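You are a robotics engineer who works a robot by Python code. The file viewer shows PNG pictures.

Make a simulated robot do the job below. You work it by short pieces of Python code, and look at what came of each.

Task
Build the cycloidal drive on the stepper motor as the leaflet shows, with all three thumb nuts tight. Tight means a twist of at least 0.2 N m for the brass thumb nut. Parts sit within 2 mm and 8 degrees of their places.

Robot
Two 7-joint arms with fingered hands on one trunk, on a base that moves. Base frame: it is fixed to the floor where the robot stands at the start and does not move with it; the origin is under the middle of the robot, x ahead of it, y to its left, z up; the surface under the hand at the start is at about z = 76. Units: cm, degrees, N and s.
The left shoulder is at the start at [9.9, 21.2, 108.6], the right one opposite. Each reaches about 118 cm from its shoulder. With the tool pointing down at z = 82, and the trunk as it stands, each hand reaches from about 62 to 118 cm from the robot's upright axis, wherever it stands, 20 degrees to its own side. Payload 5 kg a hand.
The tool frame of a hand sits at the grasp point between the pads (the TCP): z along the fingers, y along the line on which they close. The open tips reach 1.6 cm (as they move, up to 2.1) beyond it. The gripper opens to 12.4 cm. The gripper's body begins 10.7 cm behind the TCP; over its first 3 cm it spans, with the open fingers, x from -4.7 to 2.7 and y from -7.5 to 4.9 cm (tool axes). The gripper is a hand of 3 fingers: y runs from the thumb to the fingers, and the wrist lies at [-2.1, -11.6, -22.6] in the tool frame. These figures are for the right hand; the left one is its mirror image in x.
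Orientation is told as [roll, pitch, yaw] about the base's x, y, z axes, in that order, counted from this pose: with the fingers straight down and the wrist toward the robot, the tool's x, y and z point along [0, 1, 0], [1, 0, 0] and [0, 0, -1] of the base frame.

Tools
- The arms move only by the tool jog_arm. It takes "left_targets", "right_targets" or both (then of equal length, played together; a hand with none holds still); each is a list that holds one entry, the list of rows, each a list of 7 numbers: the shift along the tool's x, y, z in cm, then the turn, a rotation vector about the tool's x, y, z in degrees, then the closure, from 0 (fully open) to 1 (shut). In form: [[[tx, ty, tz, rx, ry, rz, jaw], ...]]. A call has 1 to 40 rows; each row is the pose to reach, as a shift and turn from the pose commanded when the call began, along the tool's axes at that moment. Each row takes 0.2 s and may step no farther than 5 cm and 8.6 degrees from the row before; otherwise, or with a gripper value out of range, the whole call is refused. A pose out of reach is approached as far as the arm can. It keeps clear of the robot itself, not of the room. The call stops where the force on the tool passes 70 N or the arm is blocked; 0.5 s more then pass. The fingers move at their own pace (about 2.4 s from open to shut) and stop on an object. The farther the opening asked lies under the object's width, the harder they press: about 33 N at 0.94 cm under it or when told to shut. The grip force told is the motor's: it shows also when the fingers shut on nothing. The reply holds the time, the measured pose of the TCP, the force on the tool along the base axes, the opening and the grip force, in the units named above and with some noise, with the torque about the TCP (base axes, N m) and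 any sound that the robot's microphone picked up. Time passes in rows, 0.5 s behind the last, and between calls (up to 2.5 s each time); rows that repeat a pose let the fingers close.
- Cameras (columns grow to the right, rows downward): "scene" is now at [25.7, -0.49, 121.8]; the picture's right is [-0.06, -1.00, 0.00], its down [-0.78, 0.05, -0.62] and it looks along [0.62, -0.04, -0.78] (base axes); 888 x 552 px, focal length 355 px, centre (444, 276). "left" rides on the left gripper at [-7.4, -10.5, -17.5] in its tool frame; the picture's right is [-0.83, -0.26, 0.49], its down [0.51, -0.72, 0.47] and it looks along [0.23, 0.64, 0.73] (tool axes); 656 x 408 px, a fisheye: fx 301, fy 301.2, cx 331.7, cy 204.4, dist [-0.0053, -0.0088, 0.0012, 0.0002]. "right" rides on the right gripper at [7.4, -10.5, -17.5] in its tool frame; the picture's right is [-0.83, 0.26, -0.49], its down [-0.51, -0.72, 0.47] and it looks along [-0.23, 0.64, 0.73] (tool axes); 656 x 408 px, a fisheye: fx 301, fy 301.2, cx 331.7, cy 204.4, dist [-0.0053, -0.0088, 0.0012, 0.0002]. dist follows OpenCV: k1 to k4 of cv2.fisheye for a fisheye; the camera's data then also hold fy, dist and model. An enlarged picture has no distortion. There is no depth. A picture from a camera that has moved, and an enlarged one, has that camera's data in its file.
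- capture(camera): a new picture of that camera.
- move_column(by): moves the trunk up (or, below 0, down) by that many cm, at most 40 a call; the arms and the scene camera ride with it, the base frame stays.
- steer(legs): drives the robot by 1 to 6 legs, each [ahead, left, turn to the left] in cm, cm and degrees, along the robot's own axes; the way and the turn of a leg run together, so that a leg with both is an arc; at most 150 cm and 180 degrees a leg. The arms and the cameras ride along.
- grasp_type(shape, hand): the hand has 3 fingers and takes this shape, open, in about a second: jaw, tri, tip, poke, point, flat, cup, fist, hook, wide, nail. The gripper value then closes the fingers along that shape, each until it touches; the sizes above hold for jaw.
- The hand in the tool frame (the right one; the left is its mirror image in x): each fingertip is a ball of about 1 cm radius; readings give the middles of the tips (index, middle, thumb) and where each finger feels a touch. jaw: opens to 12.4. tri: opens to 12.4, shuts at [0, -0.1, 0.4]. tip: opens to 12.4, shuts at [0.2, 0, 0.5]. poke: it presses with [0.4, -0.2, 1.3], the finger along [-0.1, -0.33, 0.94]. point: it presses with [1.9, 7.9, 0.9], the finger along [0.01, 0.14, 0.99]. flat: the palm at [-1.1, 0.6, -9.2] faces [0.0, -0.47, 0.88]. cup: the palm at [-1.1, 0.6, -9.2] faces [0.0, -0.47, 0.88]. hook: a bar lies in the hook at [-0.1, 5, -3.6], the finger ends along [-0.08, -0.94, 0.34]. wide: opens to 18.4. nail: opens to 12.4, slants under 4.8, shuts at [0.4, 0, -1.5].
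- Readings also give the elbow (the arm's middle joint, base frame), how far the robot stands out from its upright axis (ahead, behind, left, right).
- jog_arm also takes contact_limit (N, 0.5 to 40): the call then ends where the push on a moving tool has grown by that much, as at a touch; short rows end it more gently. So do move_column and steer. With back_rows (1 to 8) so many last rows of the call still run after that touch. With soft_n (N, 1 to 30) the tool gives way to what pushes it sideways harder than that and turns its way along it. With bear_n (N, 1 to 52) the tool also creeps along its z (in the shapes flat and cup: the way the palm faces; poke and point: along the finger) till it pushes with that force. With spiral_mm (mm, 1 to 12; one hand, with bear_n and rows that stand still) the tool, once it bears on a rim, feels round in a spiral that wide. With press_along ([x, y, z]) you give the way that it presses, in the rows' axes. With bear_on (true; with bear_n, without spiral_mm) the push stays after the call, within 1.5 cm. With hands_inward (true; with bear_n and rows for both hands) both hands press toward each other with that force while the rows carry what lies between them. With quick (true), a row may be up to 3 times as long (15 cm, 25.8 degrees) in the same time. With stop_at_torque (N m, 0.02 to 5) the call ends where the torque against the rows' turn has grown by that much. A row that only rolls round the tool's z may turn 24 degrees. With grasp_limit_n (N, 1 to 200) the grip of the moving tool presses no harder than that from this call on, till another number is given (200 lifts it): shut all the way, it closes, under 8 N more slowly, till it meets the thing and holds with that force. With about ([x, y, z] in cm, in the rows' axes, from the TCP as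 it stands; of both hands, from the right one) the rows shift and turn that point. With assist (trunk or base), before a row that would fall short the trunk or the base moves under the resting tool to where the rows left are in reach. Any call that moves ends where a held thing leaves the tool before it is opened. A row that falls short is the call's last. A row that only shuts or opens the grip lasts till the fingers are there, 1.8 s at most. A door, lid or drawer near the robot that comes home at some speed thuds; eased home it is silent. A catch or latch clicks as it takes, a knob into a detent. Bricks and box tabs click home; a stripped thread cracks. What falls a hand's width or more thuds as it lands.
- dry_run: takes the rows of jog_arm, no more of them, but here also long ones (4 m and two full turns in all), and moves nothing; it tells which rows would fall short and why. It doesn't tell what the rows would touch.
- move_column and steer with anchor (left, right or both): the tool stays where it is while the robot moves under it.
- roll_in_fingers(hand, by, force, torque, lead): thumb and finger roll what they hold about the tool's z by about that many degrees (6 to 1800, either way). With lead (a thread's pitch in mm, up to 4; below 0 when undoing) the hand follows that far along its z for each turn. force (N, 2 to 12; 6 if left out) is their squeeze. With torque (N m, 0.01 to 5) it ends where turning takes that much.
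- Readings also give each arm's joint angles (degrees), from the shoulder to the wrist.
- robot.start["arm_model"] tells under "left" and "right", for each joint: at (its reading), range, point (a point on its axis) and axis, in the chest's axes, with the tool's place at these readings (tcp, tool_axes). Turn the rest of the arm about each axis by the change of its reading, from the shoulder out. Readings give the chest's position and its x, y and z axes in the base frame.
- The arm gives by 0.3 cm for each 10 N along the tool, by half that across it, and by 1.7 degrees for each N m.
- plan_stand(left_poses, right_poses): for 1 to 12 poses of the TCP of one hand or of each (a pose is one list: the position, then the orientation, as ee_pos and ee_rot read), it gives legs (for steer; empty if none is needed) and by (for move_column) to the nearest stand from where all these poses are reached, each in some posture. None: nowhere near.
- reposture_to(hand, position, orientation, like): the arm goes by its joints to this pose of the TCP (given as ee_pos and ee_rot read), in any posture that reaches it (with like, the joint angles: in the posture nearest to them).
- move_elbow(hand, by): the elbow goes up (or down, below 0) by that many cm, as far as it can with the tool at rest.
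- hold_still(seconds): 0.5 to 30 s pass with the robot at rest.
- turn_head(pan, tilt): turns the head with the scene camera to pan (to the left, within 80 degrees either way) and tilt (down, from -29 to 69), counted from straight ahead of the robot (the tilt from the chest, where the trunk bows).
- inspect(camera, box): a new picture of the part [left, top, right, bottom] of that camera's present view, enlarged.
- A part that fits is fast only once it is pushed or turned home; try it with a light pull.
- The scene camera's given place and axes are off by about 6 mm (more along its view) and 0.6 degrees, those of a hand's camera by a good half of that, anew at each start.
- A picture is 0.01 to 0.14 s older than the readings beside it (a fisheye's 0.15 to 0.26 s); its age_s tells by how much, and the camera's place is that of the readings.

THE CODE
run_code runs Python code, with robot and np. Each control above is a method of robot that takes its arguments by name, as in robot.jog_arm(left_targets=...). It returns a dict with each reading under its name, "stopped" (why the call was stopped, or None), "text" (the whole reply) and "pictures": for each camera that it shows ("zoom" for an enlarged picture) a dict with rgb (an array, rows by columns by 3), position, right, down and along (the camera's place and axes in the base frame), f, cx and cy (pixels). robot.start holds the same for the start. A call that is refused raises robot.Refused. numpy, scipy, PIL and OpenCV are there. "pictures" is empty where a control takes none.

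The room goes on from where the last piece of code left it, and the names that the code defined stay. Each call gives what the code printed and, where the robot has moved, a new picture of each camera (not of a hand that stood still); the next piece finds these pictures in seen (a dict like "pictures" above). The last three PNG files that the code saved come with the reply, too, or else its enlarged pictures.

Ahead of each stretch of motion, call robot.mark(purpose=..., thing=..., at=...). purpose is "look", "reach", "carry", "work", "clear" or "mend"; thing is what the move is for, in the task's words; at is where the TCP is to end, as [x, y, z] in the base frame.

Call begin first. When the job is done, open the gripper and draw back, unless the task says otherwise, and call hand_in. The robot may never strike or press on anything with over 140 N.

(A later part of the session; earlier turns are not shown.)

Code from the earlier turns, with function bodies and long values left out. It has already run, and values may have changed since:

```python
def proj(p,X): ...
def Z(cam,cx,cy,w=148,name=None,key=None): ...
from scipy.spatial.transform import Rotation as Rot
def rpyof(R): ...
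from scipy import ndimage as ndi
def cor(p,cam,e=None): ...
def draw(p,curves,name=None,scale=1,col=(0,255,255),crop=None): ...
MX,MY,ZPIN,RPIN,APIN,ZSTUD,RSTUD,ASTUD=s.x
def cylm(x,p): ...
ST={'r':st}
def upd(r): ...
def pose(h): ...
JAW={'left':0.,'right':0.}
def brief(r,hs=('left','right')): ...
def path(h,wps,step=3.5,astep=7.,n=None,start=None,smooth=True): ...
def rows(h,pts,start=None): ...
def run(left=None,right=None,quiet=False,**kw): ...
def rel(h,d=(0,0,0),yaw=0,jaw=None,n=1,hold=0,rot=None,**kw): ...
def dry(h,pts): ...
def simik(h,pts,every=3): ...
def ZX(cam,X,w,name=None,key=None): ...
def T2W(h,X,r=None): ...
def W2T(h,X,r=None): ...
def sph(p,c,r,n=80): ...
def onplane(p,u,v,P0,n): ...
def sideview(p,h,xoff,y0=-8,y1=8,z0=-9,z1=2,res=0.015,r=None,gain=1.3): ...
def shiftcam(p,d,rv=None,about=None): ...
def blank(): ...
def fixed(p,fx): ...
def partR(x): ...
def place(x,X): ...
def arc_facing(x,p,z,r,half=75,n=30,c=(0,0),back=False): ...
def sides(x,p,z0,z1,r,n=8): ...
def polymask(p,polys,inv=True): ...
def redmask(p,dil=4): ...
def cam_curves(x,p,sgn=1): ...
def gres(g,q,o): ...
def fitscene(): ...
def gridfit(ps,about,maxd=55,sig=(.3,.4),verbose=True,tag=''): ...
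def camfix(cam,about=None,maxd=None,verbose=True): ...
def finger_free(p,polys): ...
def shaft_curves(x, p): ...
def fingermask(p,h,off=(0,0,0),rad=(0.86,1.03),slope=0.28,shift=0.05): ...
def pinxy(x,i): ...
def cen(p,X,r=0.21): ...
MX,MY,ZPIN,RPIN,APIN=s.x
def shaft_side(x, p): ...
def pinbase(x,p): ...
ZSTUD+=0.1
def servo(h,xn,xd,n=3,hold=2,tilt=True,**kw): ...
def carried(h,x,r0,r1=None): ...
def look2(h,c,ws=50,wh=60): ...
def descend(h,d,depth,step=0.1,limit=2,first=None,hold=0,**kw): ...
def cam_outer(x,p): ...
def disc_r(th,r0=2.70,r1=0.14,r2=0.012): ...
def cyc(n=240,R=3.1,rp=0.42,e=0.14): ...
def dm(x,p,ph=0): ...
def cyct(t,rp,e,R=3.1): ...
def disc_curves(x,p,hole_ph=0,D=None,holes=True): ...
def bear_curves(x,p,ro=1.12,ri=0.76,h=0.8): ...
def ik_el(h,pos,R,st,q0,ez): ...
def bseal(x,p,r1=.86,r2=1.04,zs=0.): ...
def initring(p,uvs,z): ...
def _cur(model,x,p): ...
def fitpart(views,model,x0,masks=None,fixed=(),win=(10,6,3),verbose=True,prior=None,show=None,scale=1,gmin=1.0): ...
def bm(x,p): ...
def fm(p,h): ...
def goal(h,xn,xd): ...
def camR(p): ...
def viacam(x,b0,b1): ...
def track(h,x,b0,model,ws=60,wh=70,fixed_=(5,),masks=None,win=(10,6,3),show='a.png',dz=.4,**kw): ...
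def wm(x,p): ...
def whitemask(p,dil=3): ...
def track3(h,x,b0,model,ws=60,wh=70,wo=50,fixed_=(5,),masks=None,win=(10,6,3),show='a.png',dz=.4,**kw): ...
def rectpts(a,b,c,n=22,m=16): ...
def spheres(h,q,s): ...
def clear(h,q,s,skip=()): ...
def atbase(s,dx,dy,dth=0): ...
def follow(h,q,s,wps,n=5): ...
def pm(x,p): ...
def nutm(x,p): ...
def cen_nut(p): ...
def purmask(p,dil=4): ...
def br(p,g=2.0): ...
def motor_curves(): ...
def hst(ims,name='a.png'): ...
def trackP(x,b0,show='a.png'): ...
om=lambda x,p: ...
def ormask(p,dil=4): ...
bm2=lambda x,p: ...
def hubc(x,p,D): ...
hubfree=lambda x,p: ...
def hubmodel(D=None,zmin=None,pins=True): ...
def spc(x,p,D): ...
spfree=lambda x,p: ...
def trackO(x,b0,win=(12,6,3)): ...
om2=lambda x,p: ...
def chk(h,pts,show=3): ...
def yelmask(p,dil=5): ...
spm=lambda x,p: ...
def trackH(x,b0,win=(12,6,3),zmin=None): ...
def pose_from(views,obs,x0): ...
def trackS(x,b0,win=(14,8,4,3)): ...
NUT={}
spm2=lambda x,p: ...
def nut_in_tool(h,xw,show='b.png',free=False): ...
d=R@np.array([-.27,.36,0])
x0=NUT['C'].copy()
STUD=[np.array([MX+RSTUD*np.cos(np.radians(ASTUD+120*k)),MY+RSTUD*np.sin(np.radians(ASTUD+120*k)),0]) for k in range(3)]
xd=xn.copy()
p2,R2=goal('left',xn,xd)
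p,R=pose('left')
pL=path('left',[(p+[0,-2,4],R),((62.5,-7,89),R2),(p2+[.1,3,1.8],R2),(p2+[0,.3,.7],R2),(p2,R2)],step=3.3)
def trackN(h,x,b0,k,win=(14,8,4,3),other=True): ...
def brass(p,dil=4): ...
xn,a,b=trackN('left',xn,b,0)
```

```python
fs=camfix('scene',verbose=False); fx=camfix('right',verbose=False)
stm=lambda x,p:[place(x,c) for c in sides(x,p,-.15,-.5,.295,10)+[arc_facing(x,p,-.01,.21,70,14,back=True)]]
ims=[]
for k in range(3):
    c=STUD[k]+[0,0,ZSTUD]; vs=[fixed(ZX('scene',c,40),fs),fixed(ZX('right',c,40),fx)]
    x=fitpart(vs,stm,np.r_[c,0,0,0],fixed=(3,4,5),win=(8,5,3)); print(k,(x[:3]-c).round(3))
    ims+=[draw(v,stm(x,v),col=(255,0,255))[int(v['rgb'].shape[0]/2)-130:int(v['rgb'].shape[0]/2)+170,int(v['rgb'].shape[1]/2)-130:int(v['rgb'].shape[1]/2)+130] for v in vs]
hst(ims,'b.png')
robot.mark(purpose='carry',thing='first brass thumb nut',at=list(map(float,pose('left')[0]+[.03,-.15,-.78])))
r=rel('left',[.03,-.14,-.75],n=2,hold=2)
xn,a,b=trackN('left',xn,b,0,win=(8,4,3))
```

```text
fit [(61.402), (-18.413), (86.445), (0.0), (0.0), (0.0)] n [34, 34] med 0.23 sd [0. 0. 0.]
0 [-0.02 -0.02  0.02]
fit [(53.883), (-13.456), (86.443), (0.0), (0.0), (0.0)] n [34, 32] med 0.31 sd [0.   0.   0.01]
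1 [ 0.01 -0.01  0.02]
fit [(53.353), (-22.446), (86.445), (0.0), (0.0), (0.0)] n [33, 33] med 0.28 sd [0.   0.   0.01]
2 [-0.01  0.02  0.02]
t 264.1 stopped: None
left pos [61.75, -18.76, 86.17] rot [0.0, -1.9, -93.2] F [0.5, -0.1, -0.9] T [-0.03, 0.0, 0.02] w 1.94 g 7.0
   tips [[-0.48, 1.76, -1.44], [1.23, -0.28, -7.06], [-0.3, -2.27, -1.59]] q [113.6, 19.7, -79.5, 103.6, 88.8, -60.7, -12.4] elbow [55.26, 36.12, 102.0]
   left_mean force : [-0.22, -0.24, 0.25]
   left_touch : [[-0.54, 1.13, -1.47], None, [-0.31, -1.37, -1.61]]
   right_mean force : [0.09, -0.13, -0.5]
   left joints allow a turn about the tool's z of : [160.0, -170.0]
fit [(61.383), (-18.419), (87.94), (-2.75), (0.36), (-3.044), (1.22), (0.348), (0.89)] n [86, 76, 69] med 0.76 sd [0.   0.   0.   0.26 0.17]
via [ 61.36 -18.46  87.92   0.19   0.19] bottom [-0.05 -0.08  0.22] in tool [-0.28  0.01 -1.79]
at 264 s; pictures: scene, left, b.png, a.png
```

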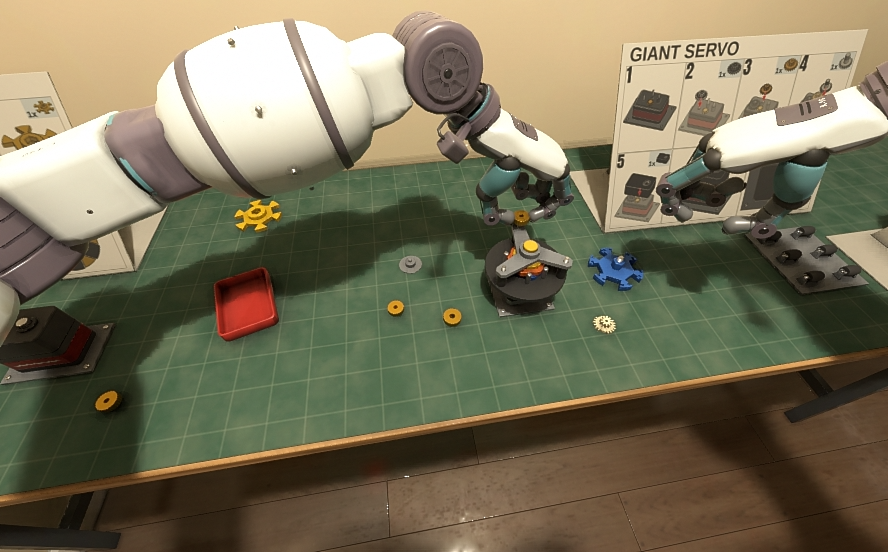

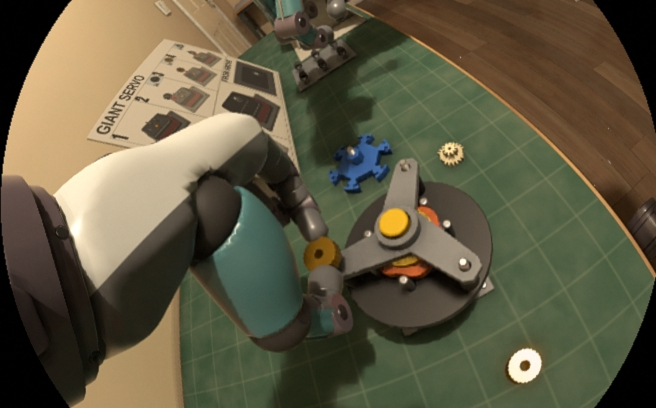

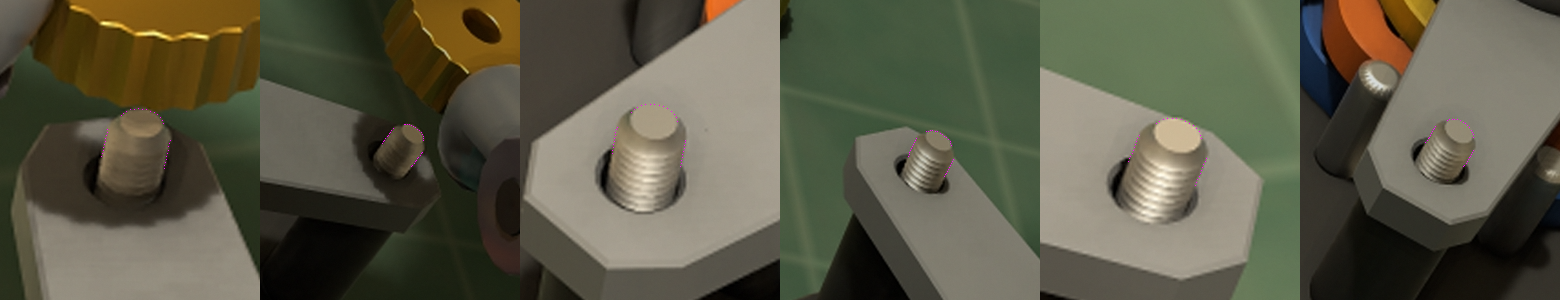

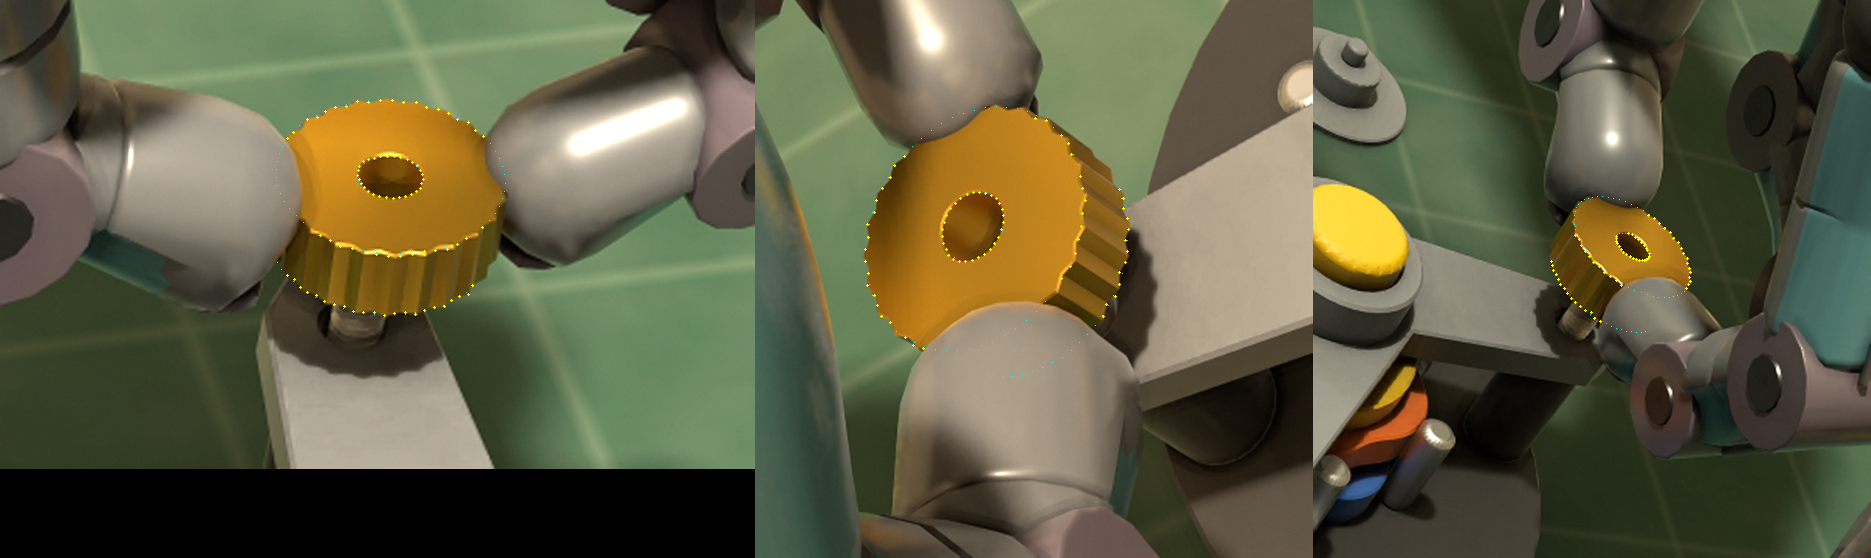

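```python
STUD[0]+=[-.015,-.015,0]; STUD[1]+=[.01,-.01,0]; STUD[2]+=[-.01,.015,0]; ZSTUD=86.44
p,R=pose('left'); c=place(xn,[0,0,-1.3]); dR=Rot.from_rotvec(np.radians([2.2,-.3,0])).as_matrix()
p2=c+[.02,.03,0]+dR@(p-c); R2=dR@R
r=run(left=[(p2,R2,1)]*3,quiet=True)
xn,a,b=trackN('left',xn,b,0,win=(8,4,3))
e=place(xn,[0,0,-1.3])-STUD[0]
if np.hypot(*e[:2])<.12:
    robot.mark(purpose='carry',thing='first brass thumb nut',at=list(map(float,pose('left')[0]-[0,0,.4])))
    r=descend('left',-e[:2]*.6,.9,step=.08,limit=2,first=[.03],hold=1)
    xn,a,b=trackN('left',xn,b,0,win=(10,6,3))
```

```text
fit [(61.388), (-18.448), (87.777), (-0.786), (-0.218), (-3.054), (1.22), (0.348), (0.89)] n [71, 74, 76] med 0.89 sd [0.   0.   0.   0.31 0.22]
via [ 61.39 -18.45  87.78  -0.77  -0.07] bottom [-0.02 -0.05  0.04] in tool [-0.18  0.02 -1.63]
t 266.8 stopped: stopped in row 7 (left hand): the force on the tool changed by as much as was asked; the commanded pose now lies on the row's line, as far along as the tool got
left pos [61.7, -18.56, 85.64] rot [0.3, 0.1, -93.3] F [-0.4, -2.4, -1.5] T [0.06, 0.01, 0.01] w 1.98 g 7.0
   tips [[-0.48, 1.76, -1.44], [1.23, -0.28, -7.06], [-0.25, -2.2, -1.66]] q [114.2, 19.1, -80.3, 103.2, 88.1, -62.0, -11.8] elbow [55.23, 35.69, 102.17]
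   left_touch : [[-0.5, 1.11, -1.5], None, [-0.32, -1.44, -1.61]]
   left joints allow a turn about the tool's z of : [160.0, -170.0]
   stopped in row 7 (left hand) : the force on the tool changed by as much as was asked; the commanded pose now lies on the row's line, as far along as the tool got
fit [(61.411), (-18.413), (87.423), (0.37), (-0.082), (-3.047), (1.22), (0.348), (0.89)] n [87, 74, 75] med 0.93 sd [0.   0.   0.   0.28 0.19]
via [ 61.41 -18.34  87.44  -0.75  -0.24] bottom [ 0.    0.01 -0.32] in tool [-0.15  0.05 -1.65]
at 267 s; pictures: scene, left, a.png
```

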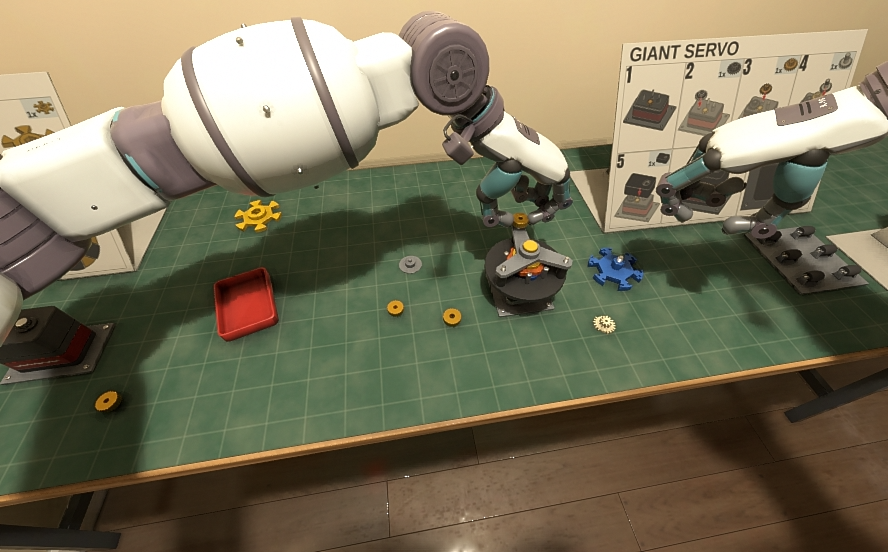

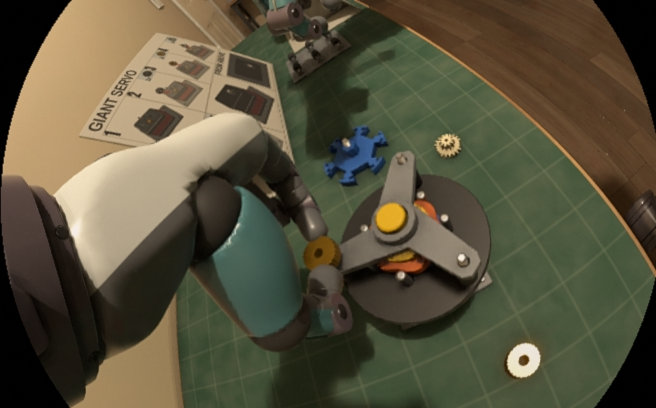

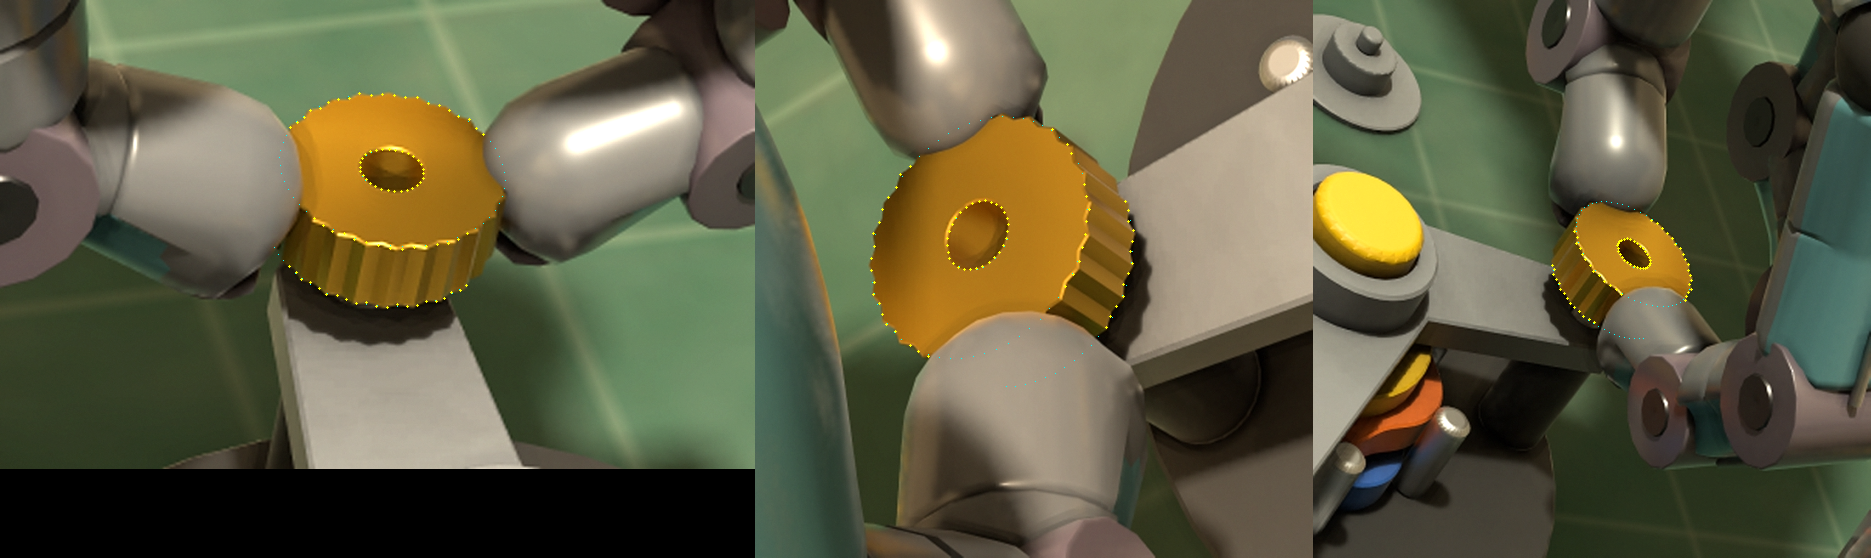

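```python
robot.mark(purpose='work',thing='first brass thumb nut',at=list(map(float,pose('left')[0]-[0,0,.1])))
r=upd(robot.roll_in_fingers(hand='left',by=360,lead=1.0,force=6,torque=0.1)); brief(r,['left'])
xn,a,b=trackN('left',xn,None,0,win=(12,6,3))
```

```text
t 291.2 stopped: None
left pos [61.86, -18.53, 85.74] rot [0.3, 0.0, -93.3] F [0.2, -0.1, 0.5] T [0.0, -0.02, 0.0] w 2.83 g 0.1
   tips [[-0.62, 2.3, -1.45], [1.2, -0.44, -6.05], [-0.05, -2.54, -1.72]] q [114.2, 19.2, -80.2, 103.3, 88.1, -61.9, -11.8] elbow [55.6, 35.71, 102.25]
   fingers rolled : 358.0
   strokes : 12
fit [(61.409), (-18.411), (87.268), (0.181), (-0.098), (-3.047), (1.22), (0.348), (0.89)] n [105, 90, 90] med 0.93 sd [0.   0.   0.   0.21 0.19]
via [ 61.41 -18.41  87.42   0.37  -0.08] bottom [ 0.    0.01 -0.47] in tool [-0.19  0.22 -1.46]
at 291 s; pictures: scene, left, a.png
```

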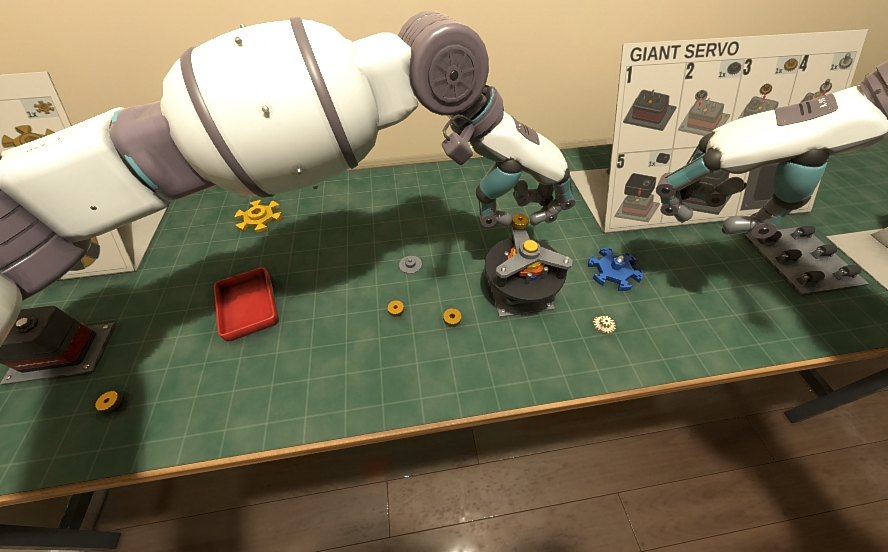

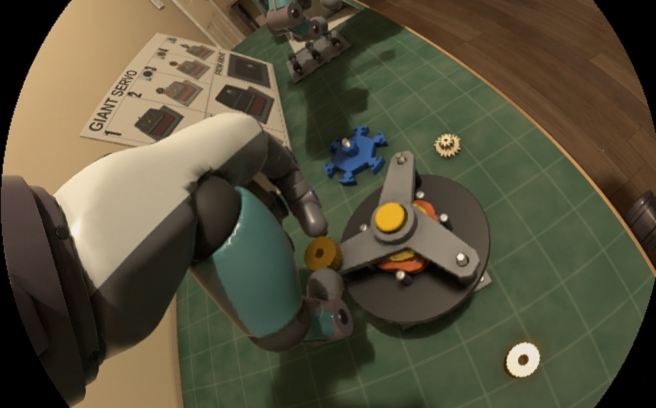

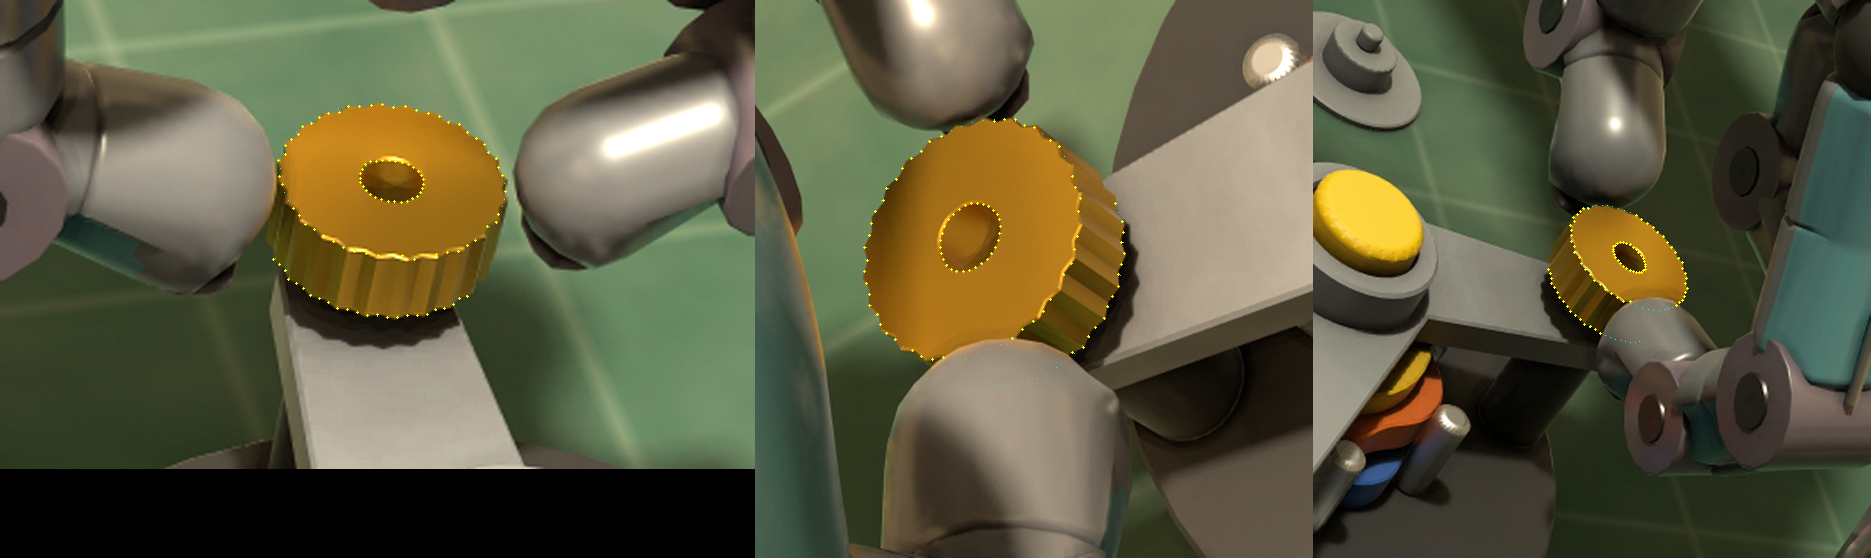

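```python
JAW['left']=1-2.83/12.4
print(r['text'][-600:])
robot.mark(purpose='work',thing='first brass thumb nut',at=list(map(float,pose('left')[0]-[0,0,.6])))
r=rel('left',[0,0,-.38],n=1,hold=1,quiet=True); print(r['left_ee_pos'],r['left_width'],r['left_contact_force'])
r=upd(robot.roll_in_fingers(hand='left',by=1080,lead=1.0,force=6,torque=0.28)); brief(r,['left'])
xn,a,b=trackN('left',xn,None,0,win=(16,8,3))
```

```text
-0.7, 0.6]
right_ft_torque: [0.02, 0.0, -0.05]
right_width: 3.33
right_gripper_force: 0.0
right_shape: nail
right_fingertips: [[0.4, 2.68, -1.42], [-1.34, -0.49, -5.68], [0.28, -2.8, -1.68]]
right_joint angles: [20.0, 68.9, 34.0, 128.8, 98.2, -81.9, -21.7]
right_elbow: [8.12, -64.32, 94.79]
trunk travel left (down, up): [-29.7, 26.7]
robot x, y, heading: [0.12, 2.43, -0.4]
stands out: [71.2, 29.4, 40.8, 75.5]
chest position: [8.0, 2.35, 111.91]
chest axes: [[0.8178, -0.0025, -0.5755], [0.003, 1.0, 0.0], [0.5755, -0.0017, 0.8178]]
head pan, tilt: [-12.0, 52.0]
fingers rolled: 358.0
strokes: 12
[61.86, -18.57, 85.28] 2.73 [0.6, -0.6, -0.1]
t 353.1 stopped: None
left pos [61.72, -18.5, 84.97] rot [0.3, 0.0, -93.3] F [-1.1, 0.4, 1.2] T [0.02, 0.02, -0.01] w 2.43 g 0.1
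   tips [[-1.41, 2.04, -1.51], [1.32, -0.43, -6.18], [0.66, -2.16, -1.68]] q [113.7, 19.2, -80.5, 103.2, 87.6, -61.6, -12.0] elbow [55.47, 36.17, 102.22]
   left_mean force : [0.01, -0.87, 0.12]
   right_mean force : [-0.05, -0.04, -0.04]
   fingers rolled : 992.0
   strokes : 30
fit [(61.41), (-18.413), (87.027), (0.338), (0.005), (-3.047), (1.22), (0.348), (0.89)] n [105, 95, 67] med 0.92 sd [0.   0.   0.   0.22 0.2 ]
via [ 61.41 -18.41  87.27   0.18  -0.1 ] bottom [ 0.    0.01 -0.71] in tool [-0.16  0.23 -1.99]
at 353 s; pictures: scene, left, a.png
```

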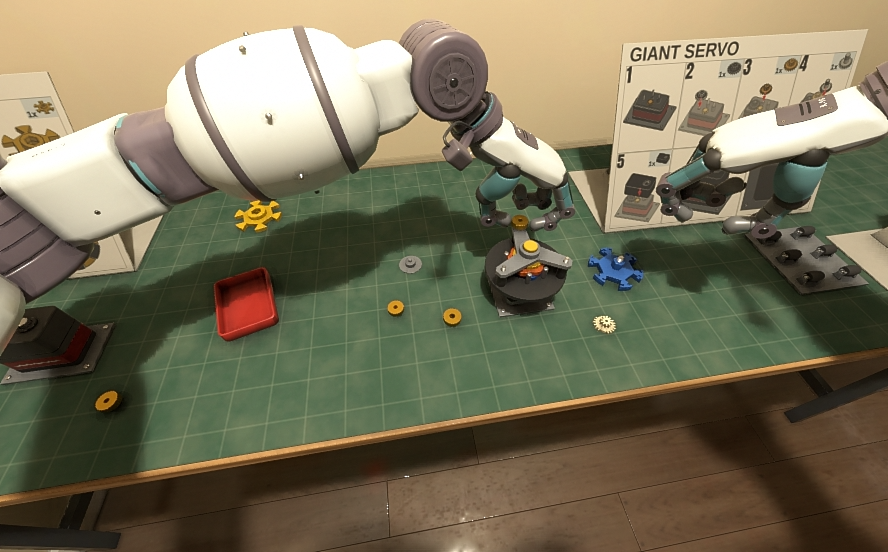

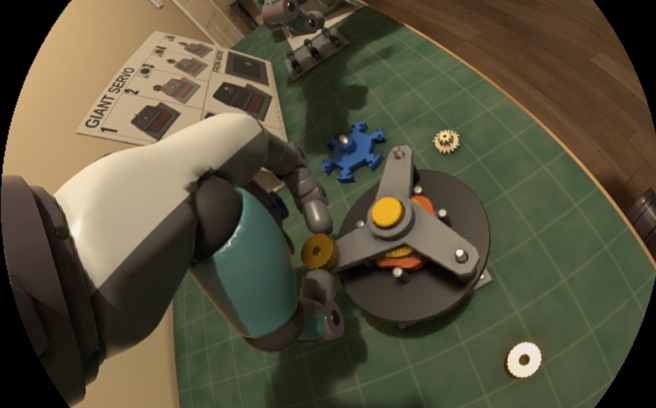

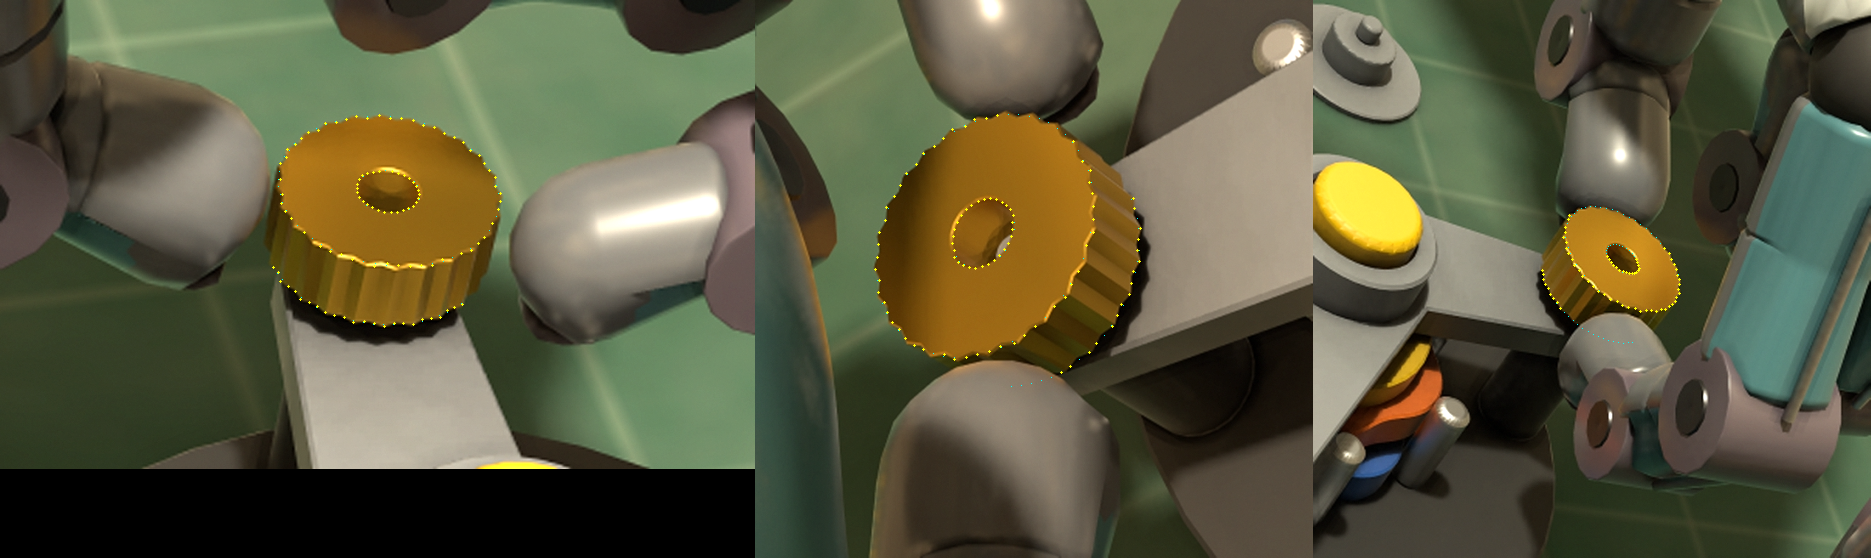

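```python
b_prev=b; a_prev=a
r=upd(robot.roll_in_fingers(hand='left',by=240,lead=1.0,force=8,torque=0.28)); brief(r,['left'])
xn,a,b=trackN('left',xn,None,0,win=(10,6,3))
```

```text
t 375.9 stopped: None
left pos [61.88, -18.37, 84.97] rot [0.3, 0.0, -93.3] F [-0.2, 0.1, 0.0] T [0.01, 0.03, -0.02] w 2.82 g 0.1
   tips [[-0.49, 2.4, -1.61], [1.35, -0.4, -6.13], [-0.19, -2.43, -1.73]] q [113.6, 19.3, -80.5, 103.2, 87.6, -61.6, -12.1] elbow [55.23, 35.97, 102.18]
   left_mean force : [0.45, -0.26, 0.25]
   right_mean force : [-0.12, 0.03, 0.12]
   fingers rolled : 239.0
   strokes : 10
fit [(61.41), (-18.41), (87.023), (0.18), (-0.035), (-3.047), (1.22), (0.348), (0.89)] n [106, 87, 92] med 0.83 sd [0.   0.   0.   0.21 0.18]
via [ 61.41 -18.41  87.03   0.34   0.01] bottom [ 0.    0.01 -0.72] in tool [-0.31  0.36 -1.95]
at 376 s; pictures: scene, left, a.png
```

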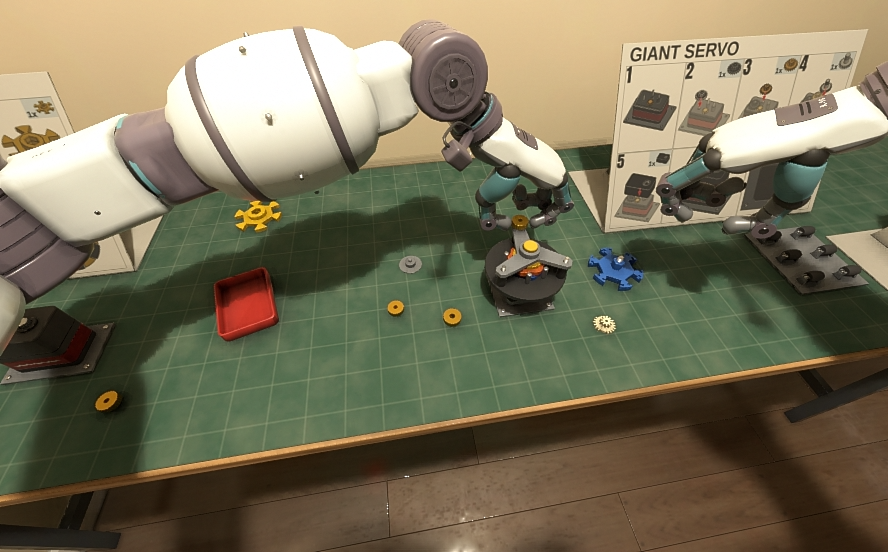

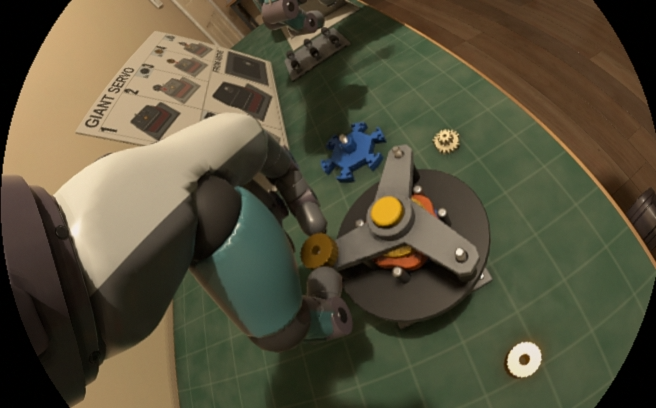

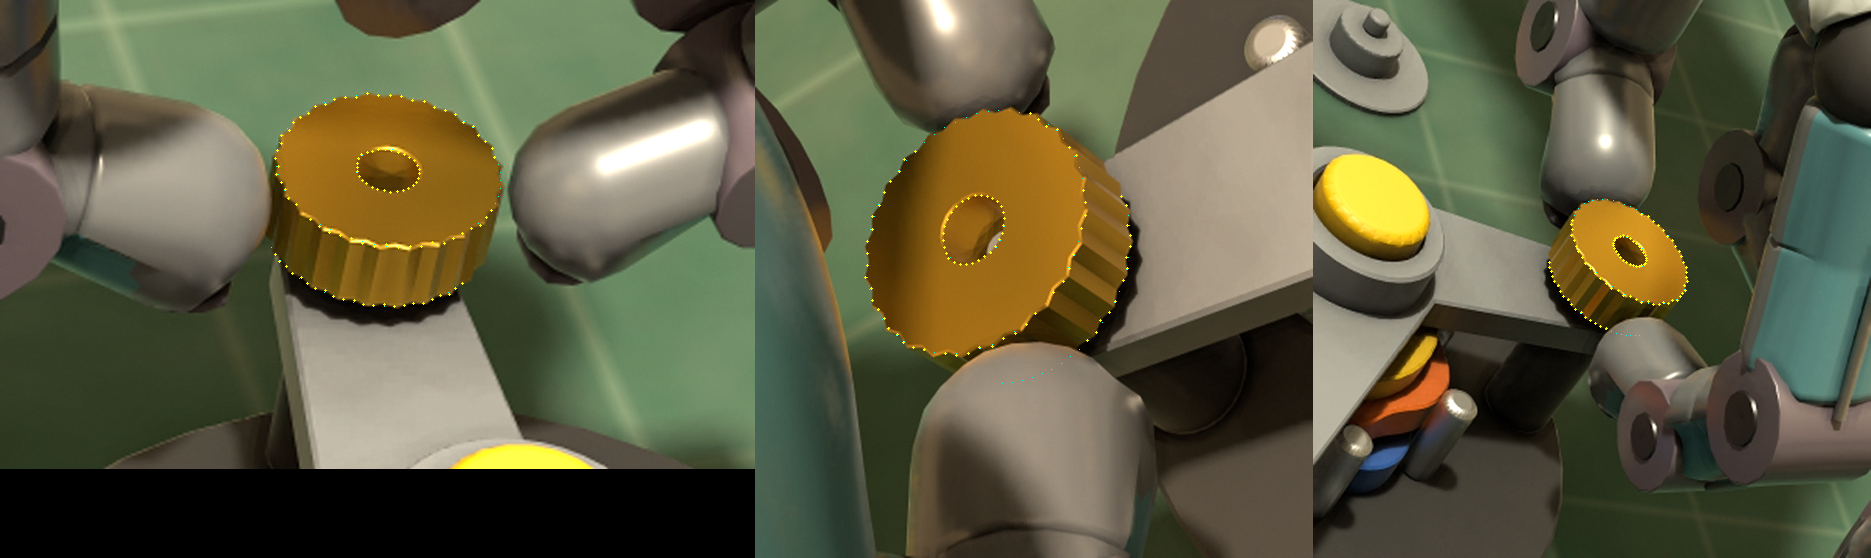

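```python
def knurl(x,p,N=None):
    t=np.radians(np.arange(0,360,1.)); rr=np.linspace(1.12,1.32,21)
    im=p['rgb'].astype(float); g=im[...,0]-im[...,2]
    d=p['position']-x[:3]; az=np.arctan2(d[1],d[0])
    X=np.stack([x[0]+rr[:,None]*np.cos(t),x[1]+rr[:,None]*np.sin(t),x[2]-.02+0*rr[:,None]*t],-1).reshape(-1,3)
    uv=proj(p,X)-.5; s=ndi.map_coordinates(g,[uv[:,1],uv[:,0]],order=1).reshape(len(rr),-1).mean(0)
    w=np.clip(-np.cos(t-az)-.35,0,None); s=s-ndi.uniform_filter1d(s,15,mode='wrap')
    if N is None: return {n:round(float(abs((s*w*np.exp(1j*n*t)).sum())/w.sum()),1) for n in range(18,32)}
    return round(float(np.degrees(np.angle((s*w*np.exp(1j*N*t)).sum()))/N),2)
print(knurl(xn,a)); print([knurl(xn,v,24) for v in (a_prev,a)])
p,R=pose('left'); p=p+R@np.array([-.05,.13,0])
robot.mark(purpose='work',thing='first brass thumb nut',at=list(map(float,p)))
r=run(left=[(p,R,.8)]+[(p,R,1)]*6,grasp_limit_n=25)
xn,a,b=trackN('left',xn,None,0,win=(8,4,3)); print(knurl(xn,a,24))
```

```text
{18: 0.1, 19: 0.2, 20: 0.1, 21: 0.8, 22: 2.3, 23: 3.9, 24: 4.8, 25: 4.5, 26: 3.2, 27: 1.7, 28: 0.7, 29: 0.2, 30: 0.1, 31: 0.1}
[-1.44, 5.35]
t 378.1 stopped: None
left pos [61.76, -18.77, 84.88] rot [0.3, -0.1, -93.3] F [1.9, 0.3, 0.8] T [-0.07, -0.02, 0.04] w 1.66 g 25.0
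   tips [[-0.73, 1.59, -1.54], [1.23, -0.41, -7.03], [-0.28, -2.15, -1.68]] q [113.5, 19.1, -80.5, 103.1, 87.5, -61.5, -11.9] elbow [55.21, 35.8, 101.95]
   left_mean force : [0.68, 0.51, 0.13]
   left_touch : [[-0.6, 1.0, -1.53], None, [-0.31, -1.4, -1.65]]
   right_mean force : [-0.11, -0.07, -0.04]
   left joints allow a turn about the tool's z of : [160.0, -170.0]
fit [(61.412), (-18.411), (87.019), (0.251), (-0.044), (-3.047), (1.22), (0.348), (0.89)] n [82, 74, 61] med 0.8 sd [0.   0.   0.   0.26 0.19]
via [ 61.41 -18.41  87.02   0.18  -0.04] bottom [ 0.    0.01 -0.72] in tool [-0.21 -0.07 -2.05]
5.08
at 378 s; pictures: scene, left, a.png
```

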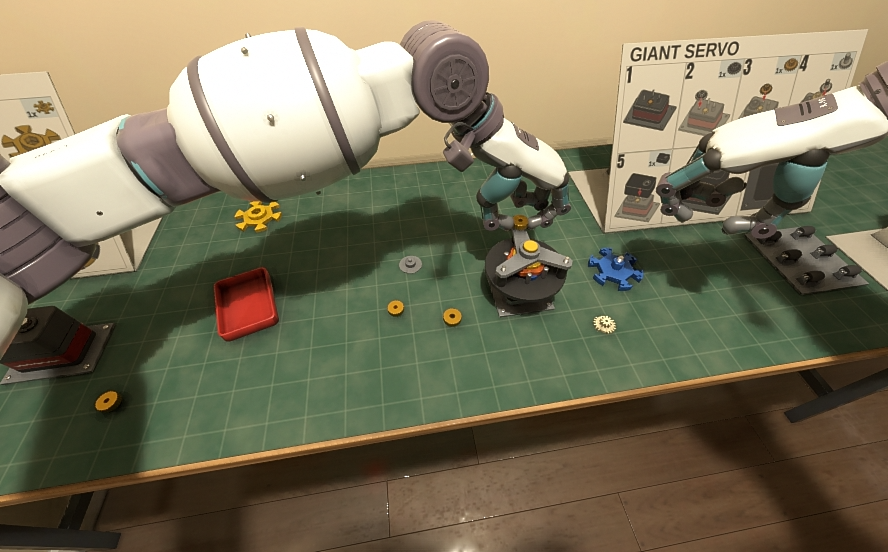

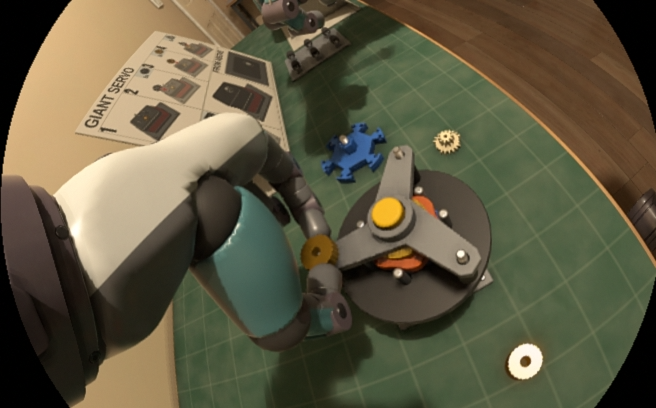

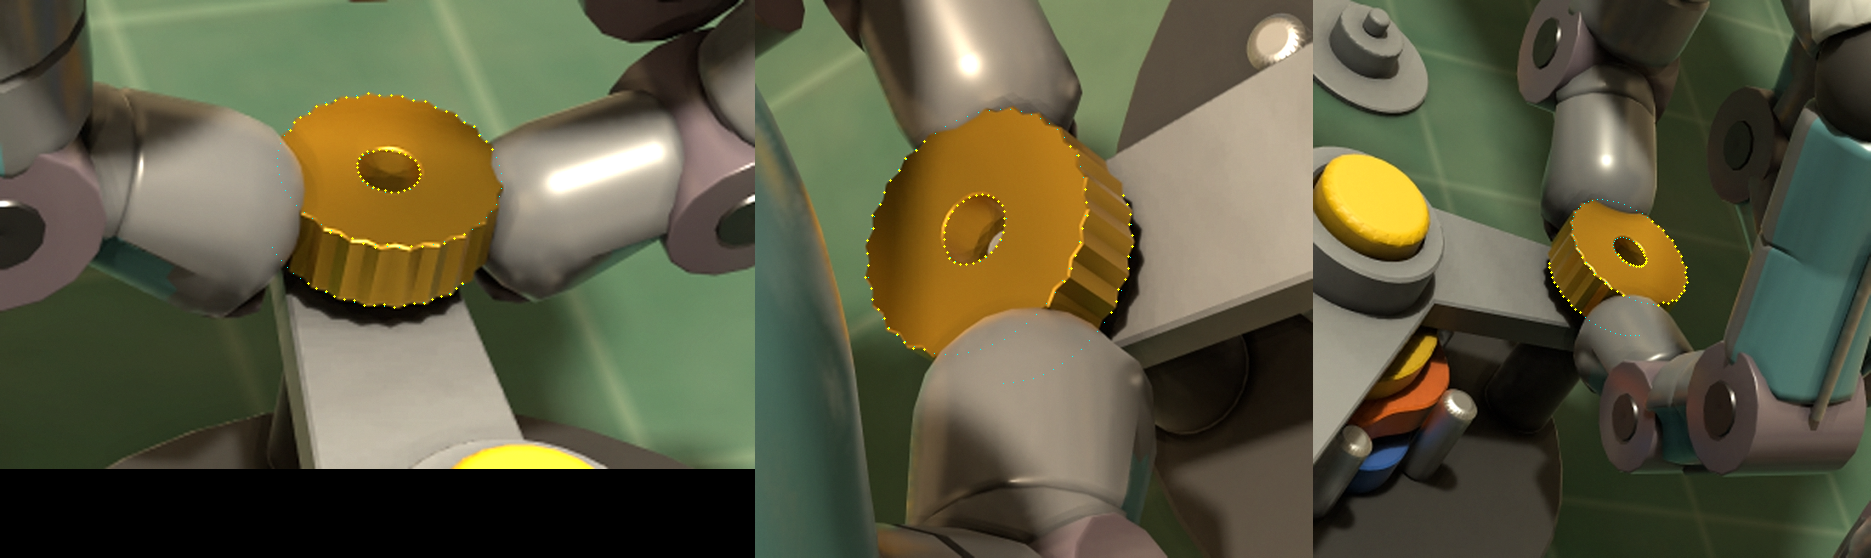

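```python
p,R=pose('left'); p=p+[0,.03,.22]
r=run(left=[(pose('left')[0],R,.79),(p,R,.79)]+[(p,R,1)]*5,grasp_limit_n=25)
xn,a,b=trackN('left',xn,None,0,win=(8,4,3)); k0=knurl(xn,a,24); print(k0)
def twist(h,k,deg,step=2.,torque=.3,hold=2):
    c=W2T(h,STUD[k]+[0,0,86.8]); c=np.array([np.mean([t[0] for t in ST['r'][h+'_touch'] if t]),np.mean([t[1] for t in ST['r'][h+'_touch'] if t]),c[2]]) if ST['r'].get(h+'_touch') else c
    rws=[[0,0,0,0,0,float(a_),1] for a_ in np.arange(step,deg+1e-6,step)]; rws+=[rws[-1]]*hold
    r=upd(robot.jog_arm(**{h+'_targets':[rws]},about=list(map(float,c)),stop_at_torque=torque)); brief(r,[h])
    F=np.array(r[h+'_contact_force']); T=np.array(r[h+'_ft_torque']); arm=(STUD[k]+[0,0,86.8]-pose(h)[0])/100
    print('about',c.round(2),'torque about stud',(T-np.cross(arm,F))[2].round(3)); return r
assert ST['r']['left_gripper_force']>15
r=twist('left',0,30)
xn,a,b=trackN('left',xn,None,0,win=(8,4,3)); print(k0,knurl(xn,a,24))
```

```text
t 381.4 stopped: None
left pos [61.81, -18.76, 84.99] rot [0.3, -0.1, -93.3] F [1.0, 3.3, -0.9] T [-0.06, 0.01, 0.04] w 1.74 g 24.8
   tips [[-0.67, 1.64, -1.47], [1.23, -0.41, -7.03], [-0.28, -2.15, -1.68]] q [113.6, 19.1, -80.4, 103.1, 87.6, -61.7, -11.9] elbow [55.45, 35.8, 101.92]
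   left_mean force : [1.09, 2.14, 0.16]
   left_touch : [[-0.47, 1.0, -1.5], None, [-0.38, -1.41, -1.7]]
   right_mean force : [0.11, 0.29, 0.15]
   left joints allow a turn about the tool's z of : [160.0, -170.0]
fit [(61.414), (-18.412), (87.019), (0.133), (0.005), (-3.047), (1.22), (0.348), (0.89)] n [82, 72, 60] med 0.88 sd [0.   0.   0.   0.29 0.2 ]
via [ 61.41 -18.41  87.02   0.25  -0.04] bottom [ 0.01  0.   -0.72] in tool [-0.37 -0.03 -1.95]
4.93
t 385.2 stopped: None
left pos [61.71, -18.91, 85.2] rot [0.0, 0.3, -122.9] F [3.4, 4.0, 0.1] T [-0.12, 0.1, 0.14] w 1.68 g 24.6
   tips [[-0.67, 1.64, -1.47], [1.26, -0.27, -7.08], [-0.53, -2.21, -1.69]] q [111.8, 13.4, -77.0, 92.2, 104.0, -74.7, -47.8] elbow [56.09, 31.44, 100.64]
   left_mean force : [3.81, 2.87, -0.21]
   left_touch : [[-0.6, 0.99, -1.53], None, [-0.46, -1.46, -1.71]]
   right_mean force : [0.02, 0.15, -0.14]
   left joints allow a turn about the tool's z of : [130.0, -200.0]
about [-0.42 -0.2  -1.81] torque about stud 0.169
fit [(61.412), (-18.415), (87.017), (0.443), (-0.453), (-3.047), (1.22), (0.348), (0.89)] n [90, 62, 19] med 1.08 sd [0.   0.   0.01 0.28 0.24]
via [ 61.41 -18.41  87.02   0.13   0.  ] bottom [ 0.01  0.01 -0.72] in tool [-0.29  0.03 -1.88]
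4.93 1.56
at 385 s; pictures: scene, left, a.png
```

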